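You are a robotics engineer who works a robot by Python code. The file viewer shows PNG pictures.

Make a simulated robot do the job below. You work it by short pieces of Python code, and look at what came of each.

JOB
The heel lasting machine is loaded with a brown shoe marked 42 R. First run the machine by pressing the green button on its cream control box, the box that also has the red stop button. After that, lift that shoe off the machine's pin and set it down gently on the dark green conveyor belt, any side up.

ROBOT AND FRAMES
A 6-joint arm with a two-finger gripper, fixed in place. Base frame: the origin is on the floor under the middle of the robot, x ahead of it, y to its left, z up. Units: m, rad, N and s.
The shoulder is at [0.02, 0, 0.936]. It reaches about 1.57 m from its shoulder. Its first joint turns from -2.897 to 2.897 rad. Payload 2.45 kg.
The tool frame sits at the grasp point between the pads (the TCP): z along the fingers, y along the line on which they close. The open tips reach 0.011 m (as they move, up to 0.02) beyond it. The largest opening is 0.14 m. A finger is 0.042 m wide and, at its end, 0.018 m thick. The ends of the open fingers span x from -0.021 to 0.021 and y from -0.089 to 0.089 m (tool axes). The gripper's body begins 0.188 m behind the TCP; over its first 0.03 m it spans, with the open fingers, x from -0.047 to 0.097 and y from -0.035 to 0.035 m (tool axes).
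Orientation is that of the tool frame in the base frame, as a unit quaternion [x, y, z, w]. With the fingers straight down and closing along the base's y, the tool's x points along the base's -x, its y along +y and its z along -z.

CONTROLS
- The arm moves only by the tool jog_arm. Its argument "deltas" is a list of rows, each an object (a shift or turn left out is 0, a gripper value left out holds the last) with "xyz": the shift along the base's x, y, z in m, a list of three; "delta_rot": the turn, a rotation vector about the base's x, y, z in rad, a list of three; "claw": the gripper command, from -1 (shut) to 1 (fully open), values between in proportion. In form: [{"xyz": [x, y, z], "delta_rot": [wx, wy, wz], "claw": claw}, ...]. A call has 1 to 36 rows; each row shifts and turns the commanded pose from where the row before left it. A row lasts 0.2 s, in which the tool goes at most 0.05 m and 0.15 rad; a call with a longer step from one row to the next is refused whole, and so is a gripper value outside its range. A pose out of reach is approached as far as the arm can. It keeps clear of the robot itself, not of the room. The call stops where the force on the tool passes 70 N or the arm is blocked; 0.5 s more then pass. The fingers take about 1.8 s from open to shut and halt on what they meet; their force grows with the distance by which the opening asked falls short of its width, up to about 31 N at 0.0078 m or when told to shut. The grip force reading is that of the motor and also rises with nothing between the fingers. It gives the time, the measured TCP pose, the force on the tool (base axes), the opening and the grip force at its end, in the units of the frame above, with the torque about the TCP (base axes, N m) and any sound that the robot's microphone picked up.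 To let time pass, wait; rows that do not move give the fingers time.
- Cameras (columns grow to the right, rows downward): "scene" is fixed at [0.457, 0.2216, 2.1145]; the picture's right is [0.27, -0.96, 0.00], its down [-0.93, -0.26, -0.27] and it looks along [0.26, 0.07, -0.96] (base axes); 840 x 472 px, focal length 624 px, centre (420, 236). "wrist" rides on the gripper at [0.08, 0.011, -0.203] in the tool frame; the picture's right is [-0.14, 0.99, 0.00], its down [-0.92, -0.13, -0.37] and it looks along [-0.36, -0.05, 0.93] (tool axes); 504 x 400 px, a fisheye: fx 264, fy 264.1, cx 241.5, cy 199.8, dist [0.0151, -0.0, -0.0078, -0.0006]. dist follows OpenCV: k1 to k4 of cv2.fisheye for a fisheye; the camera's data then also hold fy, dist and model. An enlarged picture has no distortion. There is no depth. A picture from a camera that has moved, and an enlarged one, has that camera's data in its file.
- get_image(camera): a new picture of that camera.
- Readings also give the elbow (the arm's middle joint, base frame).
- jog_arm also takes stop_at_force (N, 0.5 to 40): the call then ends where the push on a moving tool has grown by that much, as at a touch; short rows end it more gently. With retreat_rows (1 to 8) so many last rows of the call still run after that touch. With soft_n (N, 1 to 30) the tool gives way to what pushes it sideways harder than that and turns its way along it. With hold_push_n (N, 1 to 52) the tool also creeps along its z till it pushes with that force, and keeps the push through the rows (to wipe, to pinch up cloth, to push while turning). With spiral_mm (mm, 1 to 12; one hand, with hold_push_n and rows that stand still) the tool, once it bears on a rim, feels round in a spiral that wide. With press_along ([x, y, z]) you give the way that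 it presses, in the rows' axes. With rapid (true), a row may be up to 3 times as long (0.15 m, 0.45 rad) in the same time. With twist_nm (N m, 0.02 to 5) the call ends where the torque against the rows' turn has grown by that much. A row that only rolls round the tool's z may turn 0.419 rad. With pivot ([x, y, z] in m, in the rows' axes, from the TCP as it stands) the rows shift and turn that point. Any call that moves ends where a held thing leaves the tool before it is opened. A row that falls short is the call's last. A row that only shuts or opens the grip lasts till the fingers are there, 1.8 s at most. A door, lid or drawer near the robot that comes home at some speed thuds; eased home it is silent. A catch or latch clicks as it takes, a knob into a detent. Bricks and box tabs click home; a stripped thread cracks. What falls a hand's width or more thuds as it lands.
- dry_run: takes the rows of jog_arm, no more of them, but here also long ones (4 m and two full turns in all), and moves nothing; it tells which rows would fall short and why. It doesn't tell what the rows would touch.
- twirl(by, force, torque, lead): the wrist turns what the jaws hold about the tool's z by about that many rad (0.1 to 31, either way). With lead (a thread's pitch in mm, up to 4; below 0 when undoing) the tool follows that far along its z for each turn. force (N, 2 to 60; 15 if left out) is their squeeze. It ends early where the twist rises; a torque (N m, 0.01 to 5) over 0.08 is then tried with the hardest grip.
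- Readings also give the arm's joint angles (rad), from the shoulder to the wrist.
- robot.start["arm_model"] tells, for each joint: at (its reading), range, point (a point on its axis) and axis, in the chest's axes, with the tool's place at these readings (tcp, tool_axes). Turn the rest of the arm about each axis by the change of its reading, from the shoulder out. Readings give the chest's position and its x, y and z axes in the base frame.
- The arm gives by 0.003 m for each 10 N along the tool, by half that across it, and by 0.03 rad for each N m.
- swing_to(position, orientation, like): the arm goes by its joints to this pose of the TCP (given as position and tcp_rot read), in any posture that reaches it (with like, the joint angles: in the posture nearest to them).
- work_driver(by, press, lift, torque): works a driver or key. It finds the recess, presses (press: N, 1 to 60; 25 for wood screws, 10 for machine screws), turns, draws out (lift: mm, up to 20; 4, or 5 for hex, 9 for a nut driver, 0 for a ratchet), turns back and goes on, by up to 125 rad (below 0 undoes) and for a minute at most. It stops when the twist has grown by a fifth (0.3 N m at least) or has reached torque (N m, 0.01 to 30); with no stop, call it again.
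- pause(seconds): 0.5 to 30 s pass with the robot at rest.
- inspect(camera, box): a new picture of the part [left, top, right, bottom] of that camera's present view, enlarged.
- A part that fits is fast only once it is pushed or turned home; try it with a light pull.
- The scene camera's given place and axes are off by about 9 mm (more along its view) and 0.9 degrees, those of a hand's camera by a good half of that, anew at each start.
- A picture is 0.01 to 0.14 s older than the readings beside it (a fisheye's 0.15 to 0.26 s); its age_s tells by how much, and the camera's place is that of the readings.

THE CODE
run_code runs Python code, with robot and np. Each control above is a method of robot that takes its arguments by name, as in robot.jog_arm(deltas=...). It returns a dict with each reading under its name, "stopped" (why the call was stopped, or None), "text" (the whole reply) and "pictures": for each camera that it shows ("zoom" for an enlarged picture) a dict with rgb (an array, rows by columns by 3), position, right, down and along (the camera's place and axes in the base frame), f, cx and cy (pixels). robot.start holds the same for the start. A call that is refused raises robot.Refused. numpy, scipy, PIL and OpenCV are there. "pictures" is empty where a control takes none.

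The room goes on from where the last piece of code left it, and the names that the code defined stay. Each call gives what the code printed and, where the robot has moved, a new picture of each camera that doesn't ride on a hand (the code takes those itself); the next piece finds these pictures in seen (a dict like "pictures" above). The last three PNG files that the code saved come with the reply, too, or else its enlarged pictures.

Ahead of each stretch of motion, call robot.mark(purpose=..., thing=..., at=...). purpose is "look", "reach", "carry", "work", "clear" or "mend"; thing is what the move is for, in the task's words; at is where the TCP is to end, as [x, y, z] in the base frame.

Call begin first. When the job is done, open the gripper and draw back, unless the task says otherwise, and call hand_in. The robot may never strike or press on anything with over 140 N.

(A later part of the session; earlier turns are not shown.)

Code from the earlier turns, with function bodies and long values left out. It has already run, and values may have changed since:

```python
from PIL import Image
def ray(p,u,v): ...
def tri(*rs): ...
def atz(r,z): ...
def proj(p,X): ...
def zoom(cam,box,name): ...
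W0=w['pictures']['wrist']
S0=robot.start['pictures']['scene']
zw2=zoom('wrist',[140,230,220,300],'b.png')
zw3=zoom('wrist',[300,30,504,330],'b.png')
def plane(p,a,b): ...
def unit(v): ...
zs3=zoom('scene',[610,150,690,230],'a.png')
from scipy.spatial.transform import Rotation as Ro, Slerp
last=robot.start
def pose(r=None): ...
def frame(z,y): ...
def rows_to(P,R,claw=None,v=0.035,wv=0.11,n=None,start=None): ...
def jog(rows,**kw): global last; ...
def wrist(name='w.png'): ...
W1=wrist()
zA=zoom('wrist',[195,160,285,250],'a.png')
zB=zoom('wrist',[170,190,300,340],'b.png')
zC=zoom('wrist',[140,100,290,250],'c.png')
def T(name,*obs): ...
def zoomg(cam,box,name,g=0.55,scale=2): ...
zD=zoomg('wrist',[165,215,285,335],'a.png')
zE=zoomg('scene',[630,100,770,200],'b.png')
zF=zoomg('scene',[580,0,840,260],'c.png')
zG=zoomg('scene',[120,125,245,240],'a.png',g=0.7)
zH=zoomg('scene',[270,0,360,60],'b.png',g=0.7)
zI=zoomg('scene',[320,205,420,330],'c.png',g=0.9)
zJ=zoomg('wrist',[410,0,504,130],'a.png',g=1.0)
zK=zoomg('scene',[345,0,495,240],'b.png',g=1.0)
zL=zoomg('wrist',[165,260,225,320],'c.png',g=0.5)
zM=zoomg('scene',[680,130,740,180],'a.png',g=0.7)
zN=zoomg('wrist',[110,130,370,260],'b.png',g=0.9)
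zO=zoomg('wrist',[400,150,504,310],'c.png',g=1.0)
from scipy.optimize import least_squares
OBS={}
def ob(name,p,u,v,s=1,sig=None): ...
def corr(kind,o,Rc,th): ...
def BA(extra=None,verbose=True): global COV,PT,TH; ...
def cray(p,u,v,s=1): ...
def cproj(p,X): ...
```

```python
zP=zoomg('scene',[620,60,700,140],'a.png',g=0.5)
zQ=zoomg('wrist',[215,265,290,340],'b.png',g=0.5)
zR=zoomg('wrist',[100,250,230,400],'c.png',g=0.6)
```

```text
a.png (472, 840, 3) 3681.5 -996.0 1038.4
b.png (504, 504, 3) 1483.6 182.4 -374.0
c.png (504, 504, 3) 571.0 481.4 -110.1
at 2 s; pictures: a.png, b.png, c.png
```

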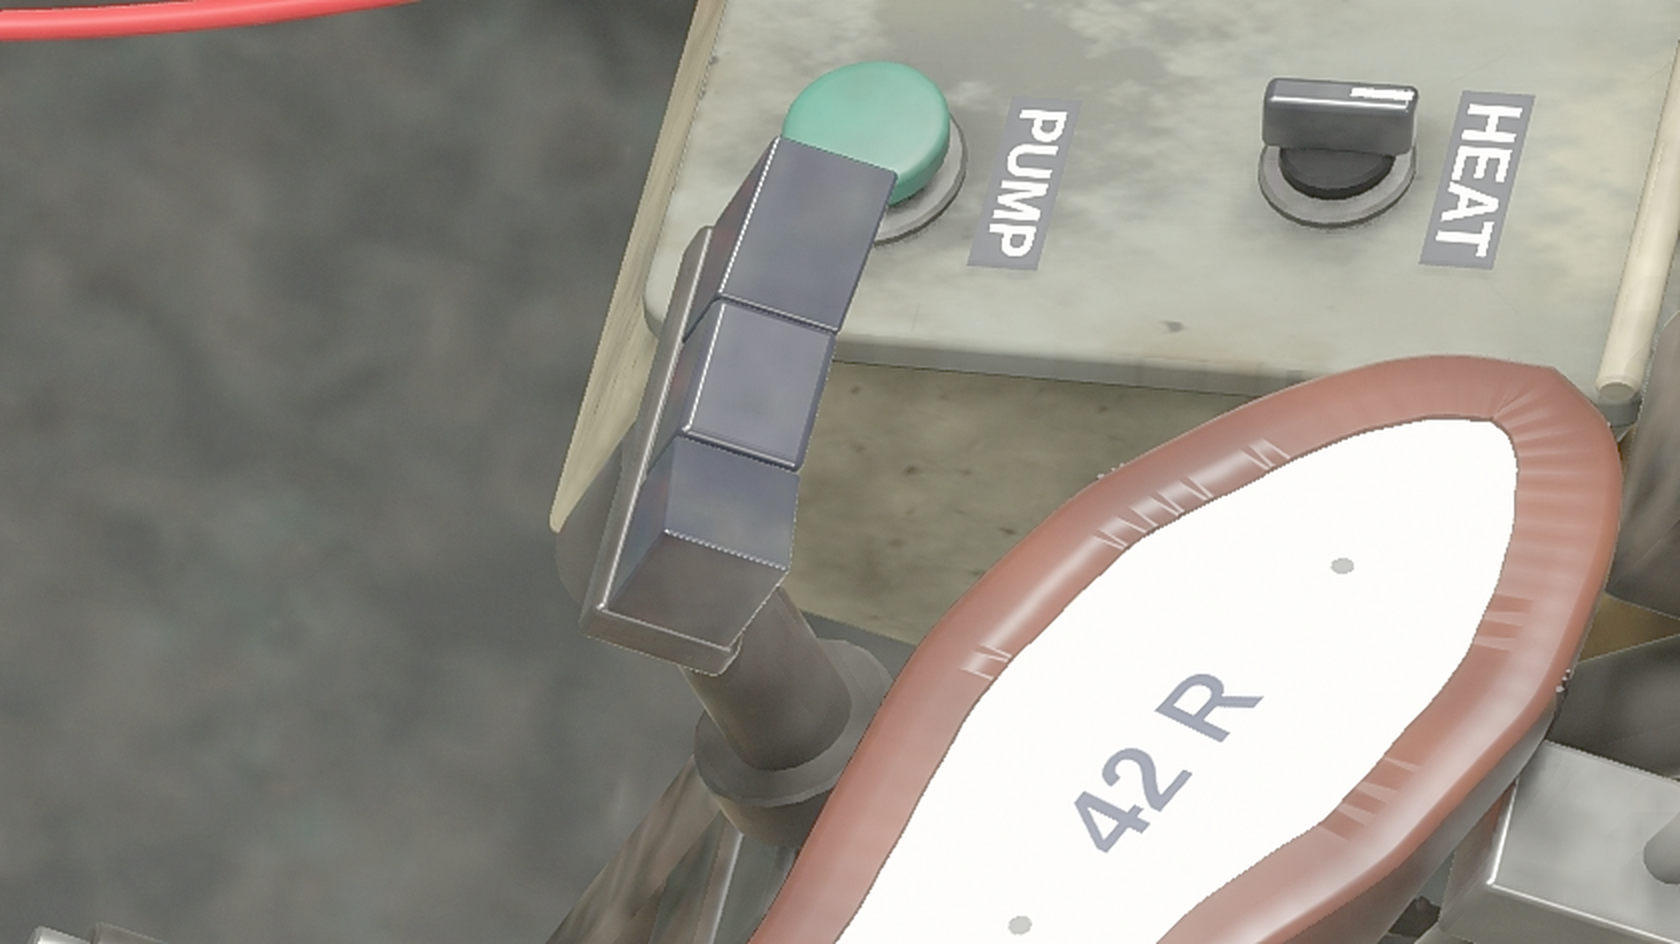

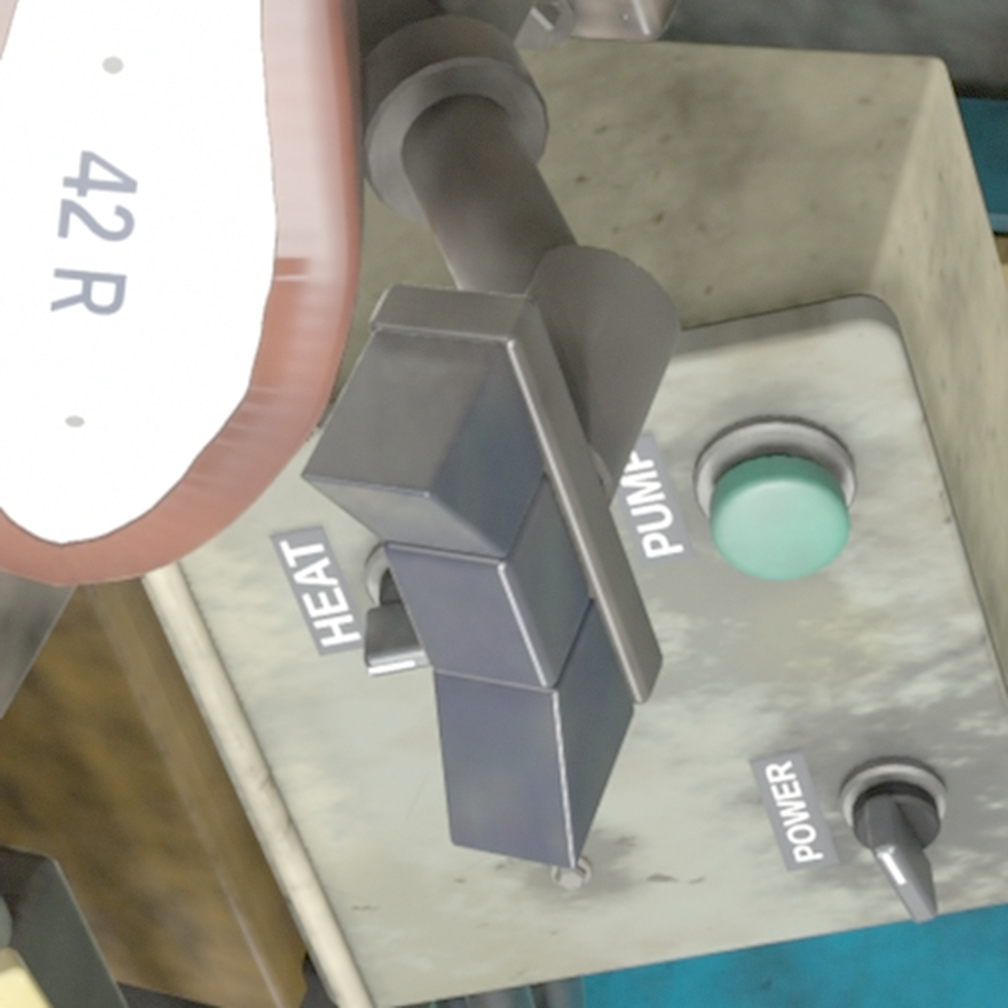

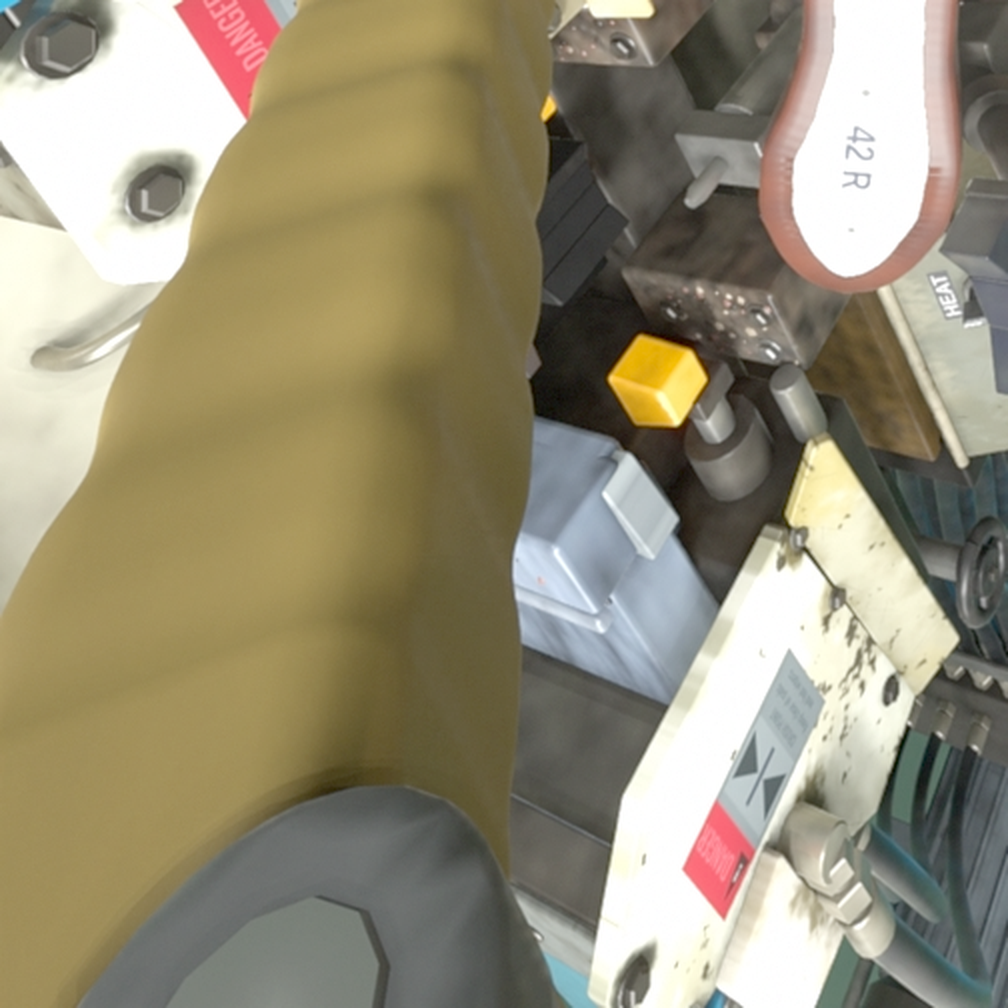

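```python
for n,l in {
'trNearY+':[(zP,667,532,2),(zQ,428,493,2)],
'trNearY-':[(zP,786,569,2),(zQ,304,476,2)],
'trFarY+':[(zP,781,139,2),(zQ,575,866,2)],
'trFarY-':[(zP,895,174,2),(zQ,452,843,2)],
'trM1':[(zP,685,432,2),(zQ,503,563,2)],
'trM2':[(zP,722,300,2),(zQ,553,687,2)],
'trM3':[(zP,836,332,2),(zQ,437,673,2)],
'trBase':[(zP,600,608,2),(zQ,511,344,2)],
'trBase2':[(zP,733,651,2),(zQ,373,327,2)],
'heatH':[(zP,1533,95,2),(zQ,319,654,2)],
'yellow':[(zF,1440,307,2),(zR,650,392,2)],
}.items():
    for o in l: ob(n,*o)
del OBS['yellow']
BA()
def planehit(r,P,n):
    o,d=r; return o+d*((np.array(P)-o)@n)/(d@n)
pts=np.array([PT[k] for k in('seamT','seamB','tackH','tackM','tackT')])
ax=unit(PT['tackT']-PT['tackH']); lat=unit(np.cross(PT['seamT']-PT['seamB'],ax)); up=np.cross(ax,lat)
SH=np.c_[ax,lat,up];O=PT['tackH'];print(SH.T)
for k in PT:
    if k.startswith(('seam','tack','E','tr','blk','btn')): print(k,SH.T@(PT[k]-O))
# 41R and 39 geometry
h=PT['hole41'];
for nm,uv in dict(hole=(543,623),tip=(458,733),front=(688,450),ringL=(510,623),ringR=(577,623)).items(): print(nm,atz(cray(zG,*uv,2),0.785))
for nm,uv in dict(hole=(760,200),tip=(770,405),ringL=(701,200),ringR=(819,200),ringT=(758,147),ringB=(762,253)).items(): print(nm,atz(cray(zH,*uv,2),0.783))
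# pad
p,Rr=pose()
for nm,uv,y in [('R tip',(812,430),.07),('R back',(815,577),.07),('L tip',(186,512),-.07),('L back',(226,650),-.07)]:
    print(nm,Rr.inv().apply(planehit(cray(zN,*uv,2),p+Rr.apply([0,y,0]),Rr.apply([0,1,0]))-p))
```

```text
TH [ 0.0029 -0.0015 -0.0043  0.006   0.0064  0.0036  0.0004 -0.0007 -0.0016
 -0.0025 -0.0002 -0.0028] 
sd [0.0043 0.0042 0.0066 0.0036 0.0041 0.0032 0.0025 0.0028 0.0015 0.0036
 0.004  0.0033] cost 12.584224586743183
tackH [ 1.0437 -0.107   0.9231] [0.0033 0.0034 0.0032] [0.8, 0.7, 1.1, 0.1, 0.3]
seamT [ 0.9982 -0.0825  0.9189] [0.0033 0.0032 0.0032] [0.7, 1.7, 1.0]
seamB [ 0.996  -0.1069  0.8653] [0.0034 0.0034 0.0036] [0.7, 0.4, 0.1]
E [ 1.0002 -0.1263  0.839 ] [0.0035 0.0035 0.0038] [0.5, 0.6, 0.3]
btn [ 1.0185 -0.0962  0.8374] [0.0036 0.0036 0.0042] [1.1, 0.9]
rodbolt [ 1.259  -0.1073  0.6126] [0.0061 0.0048 0.0082] [0.4, 0.7, 1.0]
tackM [ 1.1312 -0.1503  0.9385] [0.0035 0.0037 0.0033] [0.3, 0.2]
tackT [ 1.2104 -0.192   0.947 ] [0.0037 0.004  0.0034] [0.1, 0.1]
pintip [ 1.17   -0.2559  0.9729] [0.0035 0.0041 0.0033] [0.1, 0.1]
blkA [ 1.1578 -0.2269  0.9441] [0.0035 0.004  0.0034] [0.0, 0.0]
blkB [ 1.1532 -0.2785  0.9449] [0.0035 0.0042 0.0035] [0.3, 0.2]
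blackbtn [ 0.9224 -0.0918  0.829 ] [0.0035 0.0038 0.005 ] [0.0, 0.0]
boxbolt [ 1.0182 -0.1865  0.8647] [0.0034 0.0037 0.0038] [0.5, 0.4]
red [ 1.039  -0.0534  0.765 ] [0.0039 0.0038 0.0051] [0.3, 0.3]
pump [ 1.351  -0.1275  0.8377] [0.0057 0.0046 0.0051] [0.5, 0.2]
LtackT [0.8421 0.3863 0.7472] [0.004  0.0043 0.0068] [0.1, 0.5]
LtackM [0.7587 0.4005 0.7767] [0.0037 0.0043 0.0058] [0.1, 0.3]
ledgeR [0.847  0.3142 0.7   ] [0.0042 0.0041 0.0082] [0.0, 0.0]
ledgeL [0.8471 0.5131 0.6987] [0.0042 0.0051 0.0069] [0.0, 0.3, 0.4]
pivot [0.9409 0.366  0.7175] [0.0048 0.0045 0.0095] [0.0, 0.0]
fl1 [1.1692 0.4102 0.6971] [0.0063 0.0048 0.009 ] [0.4, 0.4]
fl2 [1.2694 0.4417 0.707 ] [0.0069 0.0049 0.0083] [0.4, 0.4]
fl3 [1.3938 0.422  0.7053] [0.0078 0.0048 0.0083] [0.0, 0.0]
fl4 [1.2936 0.3419 0.7082] [0.0076 0.0045 0.0094] [0.1, 0.1]
spot [1.2267 0.4412 0.7034] [0.0066 0.0049 0.0084] [0.5, 0.5]
hole39 [1.3164 0.7299 0.783 ] [0.0112 0.0077 0.015 ] [0.1, 1.1]
hole41 [0.7501 0.9383 0.7714] [0.005  0.0099 0.0133] [0.2, 2.7]
trNearY+ [ 1.1455 -0.0598  1.0107] [0.0035 0.0033 0.0029] [0.2, 0.2]
trNearY- [ 1.1439 -0.08    1.0109] [0.0035 0.0033 0.0029] [0.2, 0.1]
trFarY+ [ 1.2247 -0.0659  1.0103] [0.0038 0.0034 0.003 ] [0.6, 0.4]
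trFarY- [ 1.2219 -0.0857  1.0117] [0.0037 0.0035 0.003 ] [0.3, 0.2]
trM1 [ 1.1717 -0.0621  1.0001] [0.0036 0.0033 0.003 ] [0.1, 0.1]
trM2 [ 1.1987 -0.0641  0.9996] [0.0037 0.0034 0.003 ] [0.4, 0.3]
trM3 [ 1.1972 -0.0835  1.0007] [0.0037 0.0035 0.003 ] [0.5, 0.4]
trBase [ 1.146  -0.0582  0.9823] [0.0036 0.0033 0.0031] [0.1, 0.1]
trBase2 [ 1.1439 -0.0814  0.9824] [0.0035 0.0034 0.0031] [0.0, 0.0]
heatH [ 1.3664 -0.2386  0.8741] [0.0046 0.0047 0.0042] [0.1, 0.1]
[[ 0.8837 -0.4505  0.1267]
 [ 0.4625  0.7993 -0.3837]
 [ 0.0716  0.3977  0.9147]]
tackH [0. 0. 0.]
seamT [-0.0517  0.0002  0.0026]
seamB [-0.0495  0.0002 -0.0562]
E [-0.0404 -0.0033 -0.0877]
btn [-0.038   0.0299 -0.0759]
tackM [ 0.0988 -0.      0.0031]
tackT [ 0.1886 -0.      0.    ]
blkA [ 0.1575 -0.0511 -0.0203]
blkB [ 0.1768 -0.0948 -0.0405]
trNearY+ [0.0798 0.0512 0.1062]
trNearY- [0.0875 0.0342 0.0982]
trFarY+ [0.1525 0.0831 0.109 ]
trFarY- [0.1591 0.0655 0.1023]
trM1 [0.1027 0.0655 0.0974]
trM2 [0.1273 0.0766 0.0981]
trM3 [0.1349 0.06   0.0913]
trBase [0.0759 0.0636 0.0809]
trBase2 [0.0845 0.044  0.0716]
hole [0.7473 0.9311 0.785 ]
tip [0.7115 0.9413 0.785 ]
front [0.8053 0.9117 0.785 ]
ringL [0.7448 0.9398 0.785 ]
ringR [0.7497 0.9221 0.785 ]
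hole [1.3163 0.7299 0.783 ]
tip [1.2812 0.7168 0.783 ]
ringL [1.3138 0.7389 0.783 ]
ringR [1.3188 0.7209 0.783 ]
ringT [1.3254 0.7332 0.783 ]
ringB [1.3071 0.7266 0.783 ]
R tip [ 0.0156  0.07   -0.0042]
R back [-0.0207  0.07   -0.0048]
L tip [ 0.0187 -0.07   -0.0145]
L back [-0.0165 -0.07   -0.0141]
at 2 s; pictures: none, as the robot has not moved
```

```python
from PIL import ImageDraw
def overlay(p,pts,name,s=2,g=0.7):
    im=Image.fromarray((255*(p['rgb']/255.)**g).astype(np.uint8)); im=im.resize((im.width*s,im.height*s),Image.LANCZOS); d=ImageDraw.Draw(im)
    for X,c in pts:
        u,v=(cproj(p,X)+0.5)*s-0.5; d.ellipse([u-3,v-3,u+3,v+3],outline=c,width=2)
    im.save(name)
pts=[([1.167,y,z],c) for y,c in[(-0.256,'red'),(-0.33,'yellow')] for z in np.arange(0.97,1.46,0.05)]
overlay(W1,pts,'a.png'); overlay(W0,pts,'b.png')
zS=zoomg('scene',[700,0,840,160],'c.png',g=0.6)
```

```text
c.png (472, 840, 3) 1840.7 -399.0 696.2
at 2 s; pictures: a.png, b.png, c.png
```

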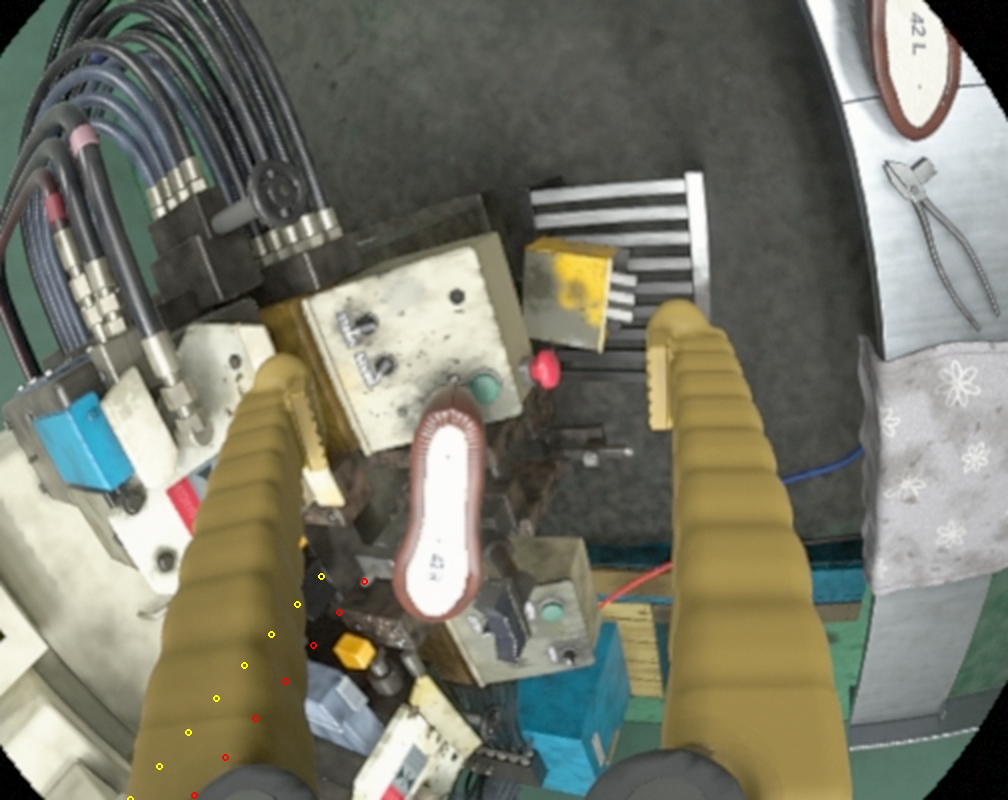

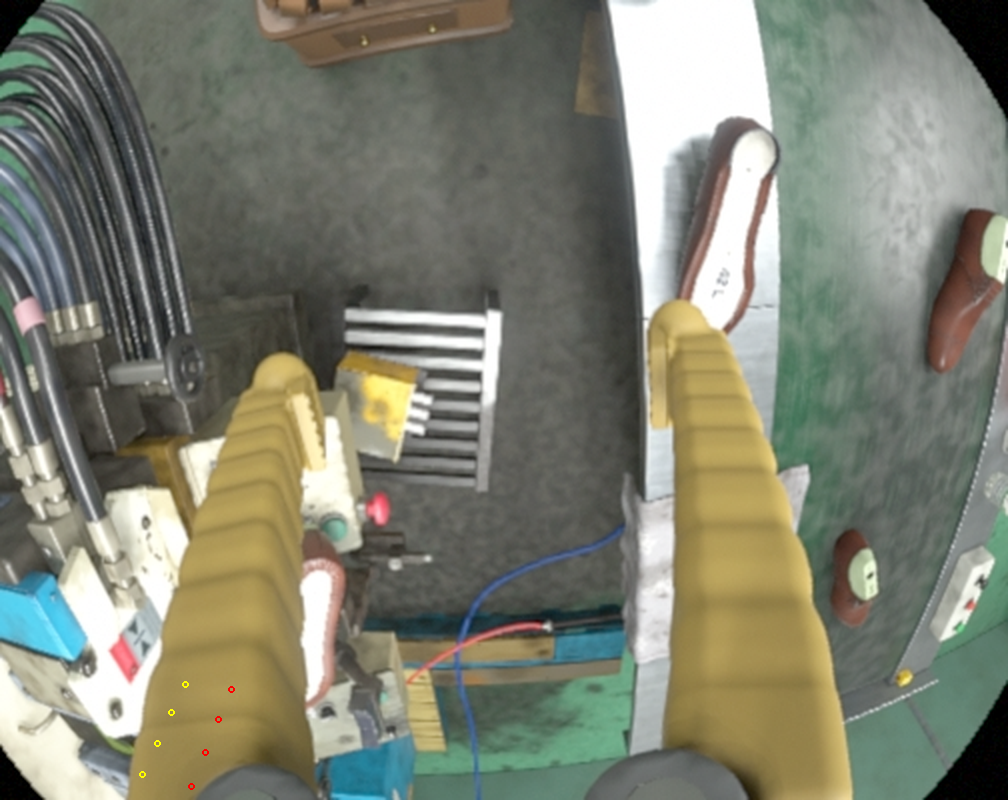

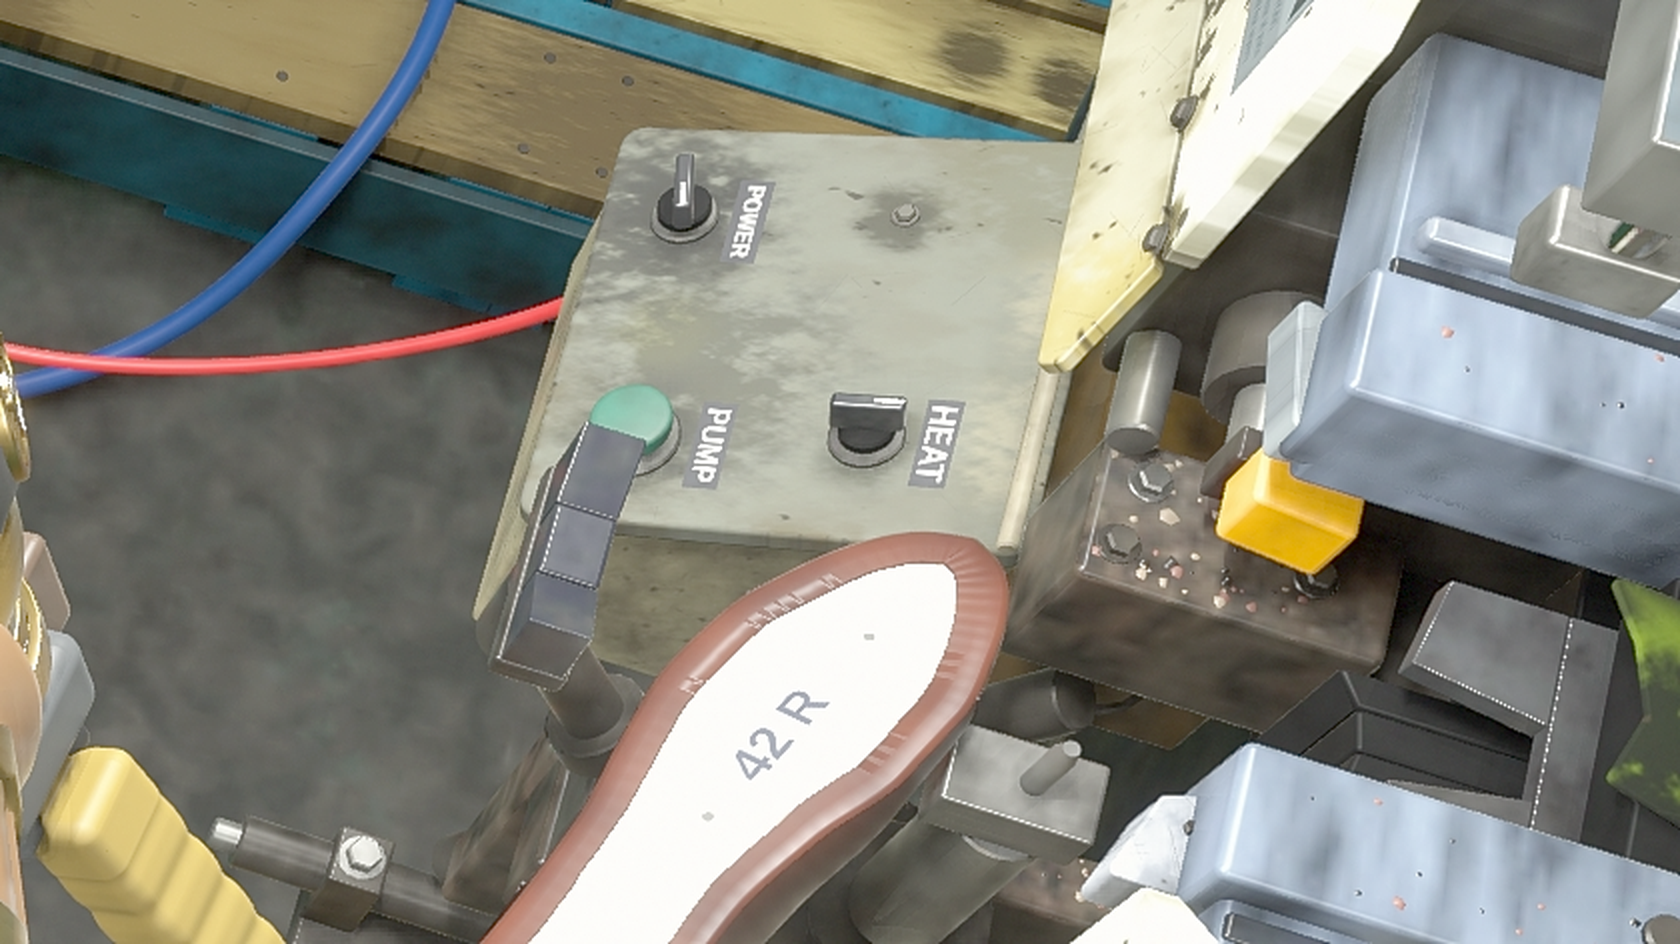

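```python
fw=unit([0.078,1,0]); sx=np.array([fw[1],-fw[0],0])
pin=PT['pintip']
for nm,uv,off in [('small top corner',(1565,190),-0.012),('small bot front',(1510,275),-0.012),('small bot back',(1645,315),-0.012),('big bot front',(1585,205),-0.025),('green',(1612,582),0.0),('green2',(1607,778),-0.03),
   ('blue near top corner',(1228,872),-0.11),('blue near inner',(1253,747),-0.065),('blue far inner top',(1358,388),0.065),('blue far inner bot',(1290,462),0.065),('wiper far',(1405,665),0.02),('wiper notch',(1535,735),0.01)]:
    print(nm,planehit(cray(zS,*uv,2),pin+off*sx,sx))
for n,l in {'blueFarTop':[(zS,1358,388,2),(zR,540,548,2)],'blueFarTop2':[(zS,1380,272,2),(zR,594,612,2)],'guardFar':[(zS,1045,368,2),(zR,812,442,2)],'guardFar2':[(zS,1180,262,2),(zR,768,528,2)]}.items():
    print(n,tri(*[cray(*o) for o in l]))
zT=zoomg('scene',[770,0,840,70],'a.png',g=0.6)
zU=zoomg('wrist',[0,250,130,400],'b.png',g=0.8)
```

```text
small top corner [ 1.1604 -0.2241  1.2975]
small bot front [ 1.1599 -0.2311  1.2627]
small bot back [ 1.1571 -0.2668  1.2629]
big bot front [ 1.1474 -0.2232  1.3091]
green [ 1.1638 -0.335   1.1396]
green2 [ 1.1312 -0.3673  1.0903]
blue near top corner [ 1.06   -0.2517  1.105 ]
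blue near inner [ 1.1048 -0.2554  1.1026]
blue far inner top [ 1.234  -0.2708  1.1072]
blue far inner bot [ 1.2338 -0.2732  1.0643]
wiper far [ 1.1845 -0.3269  1.044 ]
wiper notch [ 1.1711 -0.3703  1.0433]
blueFarTop (array([ 1.2323, -0.2717,  1.107 ]), [0.0018477331176285476, 0.0018477331176283808])
blueFarTop2 (array([ 1.28  , -0.2748,  1.1039]), [0.00014558860690414252, 0.0001455886069042371])
guardFar (array([ 1.2869, -0.2146,  1.0092]), [0.0014234778796658823, 0.0014234778796658738])
guardFar2 (array([ 1.321 , -0.2435,  1.0344]), [0.0012349189996685272, 0.001234918999668426])
a.png (472, 840, 3) 4207.4 -1992.0 1591.3
b.png (504, 504, 3) 259.7 556.8 -53.2
at 2 s; pictures: a.png, b.png
```

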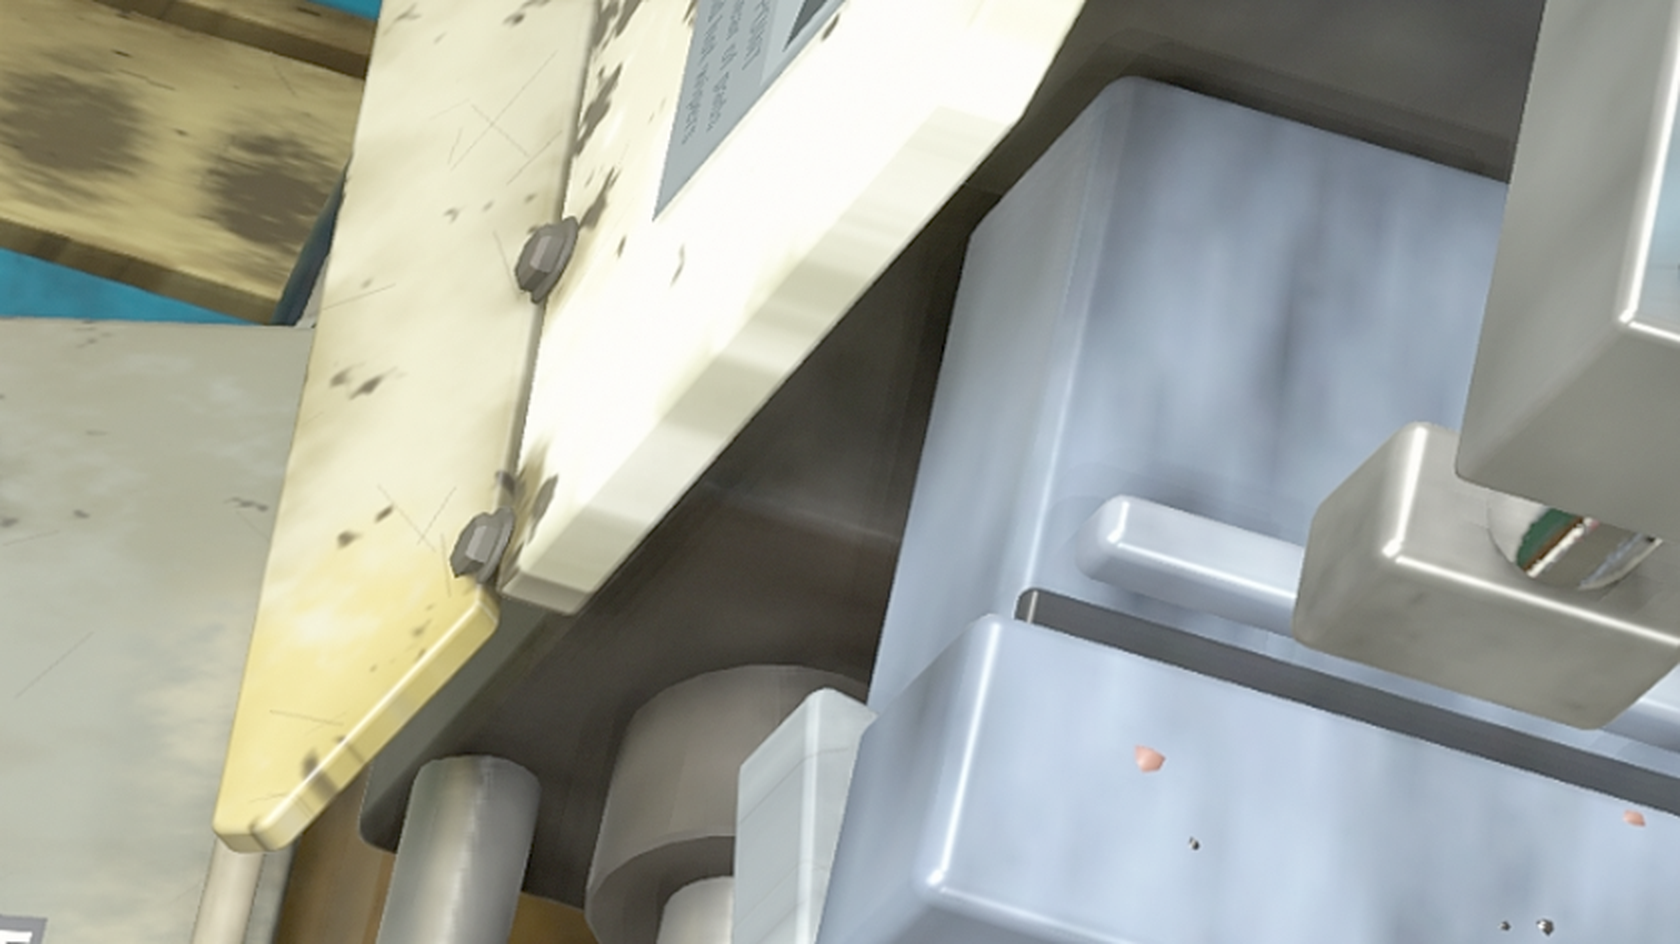

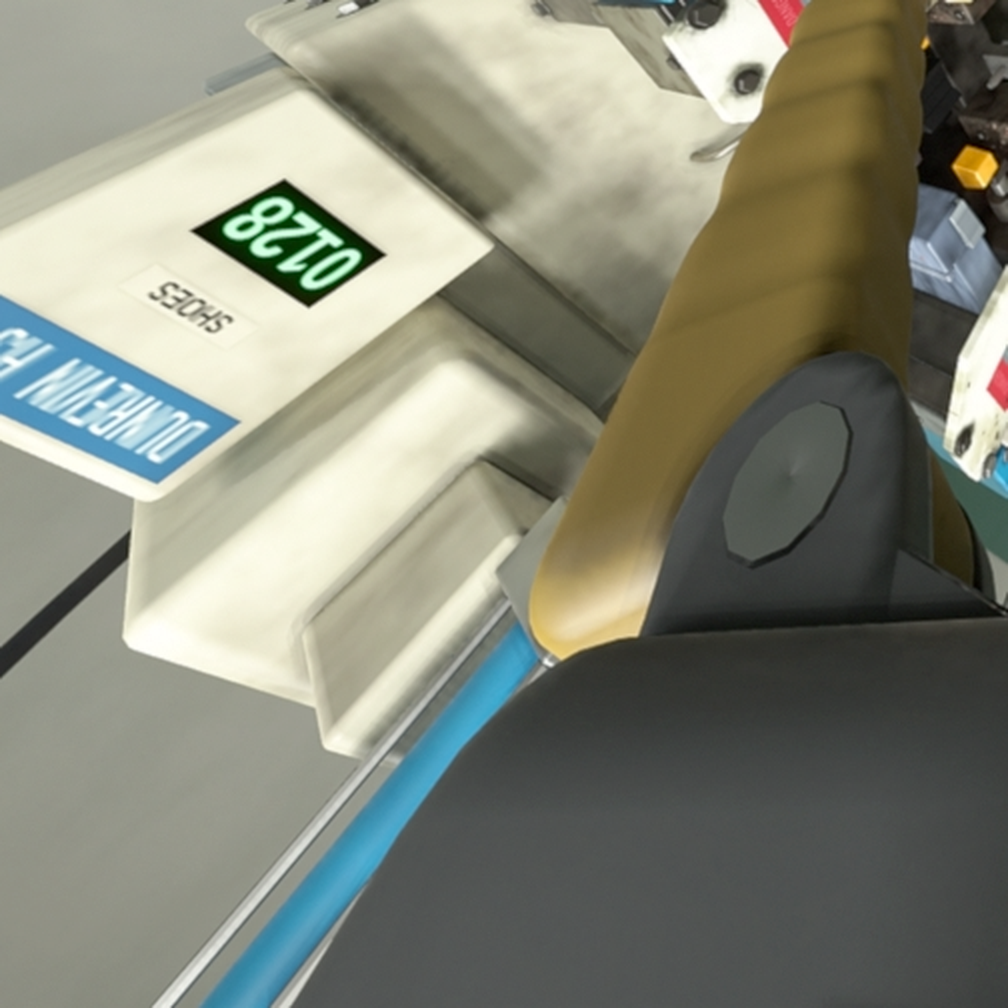

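```python
def shoeframe():
    ax=unit(PT['tackT']-PT['tackH']); lat=unit(np.cross(PT['seamT']-PT['seamB'],ax)); up=np.cross(ax,lat)
    return PT['tackH'].copy(),np.c_[ax,lat,up]
O,SH=shoeframe(); ax,lat,up=SH.T
th=np.radians(-4)
zg=-(up*np.cos(th)+ax*np.sin(th))
RG=frame(zg,lat)
G=O+0.055*ax-0.021*up
PRE=G-0.135*zg
print(G,PRE,RG.as_quat())
cl=lambda w:2*w/0.14-1
rows=rows_to(PRE,RG,claw=cl(0.10))
print(robot.dry_run(deltas=rows+rows_to(G,RG,start=(PRE,RG)))['text'])
robot.mark(purpose='mend',thing='brown shoe 42 R, found lying off the pin',at=PRE.tolist())
jog(rows)
W2=wrist()
print(last['joint angles'])
```

```text
[ 1.0908 -0.1401  0.9109] [ 1.0921 -0.0823  1.0329] [ 0.2333  0.9473 -0.2143  0.0476]
every row is in reach
{'stopped': None, 'clock': 4.4, 'position': [1.0929, -0.0805, 1.0336], 'tcp_rot': [0.235, 0.946, -0.216, 0.047], 'wrist_force': [-0.1, 0.4, 0.4], 'wrist_torque': [-0.02, 0.01, -0.03], 'width': 0.1003, 'finger_force': 0.0}
[-0.052, 0.789, 0.0, 1.0, -0.449, 1.407, 0.625]
at 4 s; pictures: scene, w.png
```

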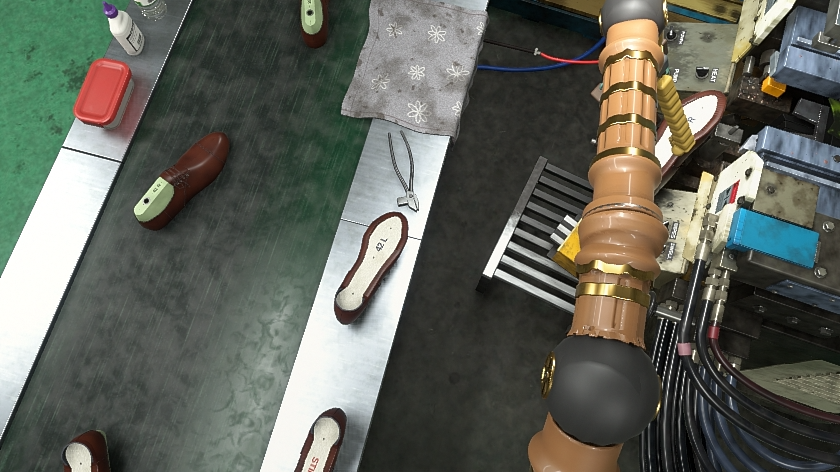

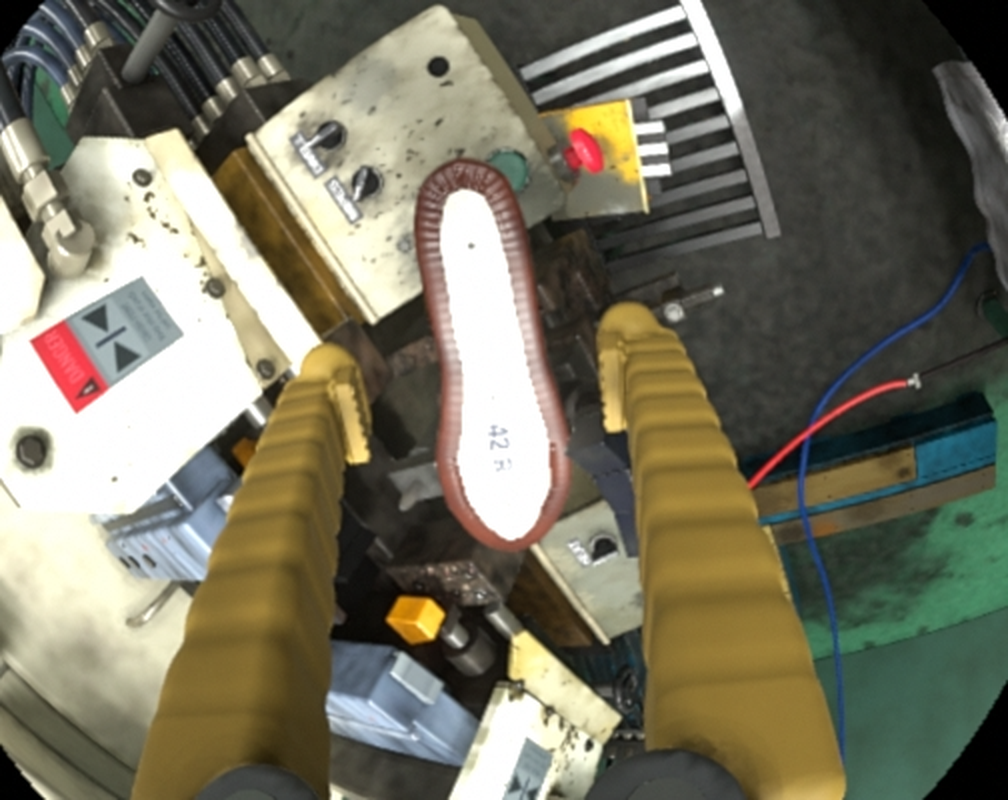

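```python
y1=zoomg('wrist',[180,60,300,180],'a.png',g=0.9)
y2=zoomg('wrist',[180,170,330,290],'b.png',g=0.65)
y3=zoomg('wrist',[0,270,130,400],'c.png',g=0.8)
```

```text
a.png (504, 504, 3) 970.9 258.2 576.6
b.png (504, 504, 3) 827.9 204.0 147.7
c.png (504, 504, 3) 271.6 582.3 -78.7
at 4 s; pictures: a.png, b.png, c.png
```

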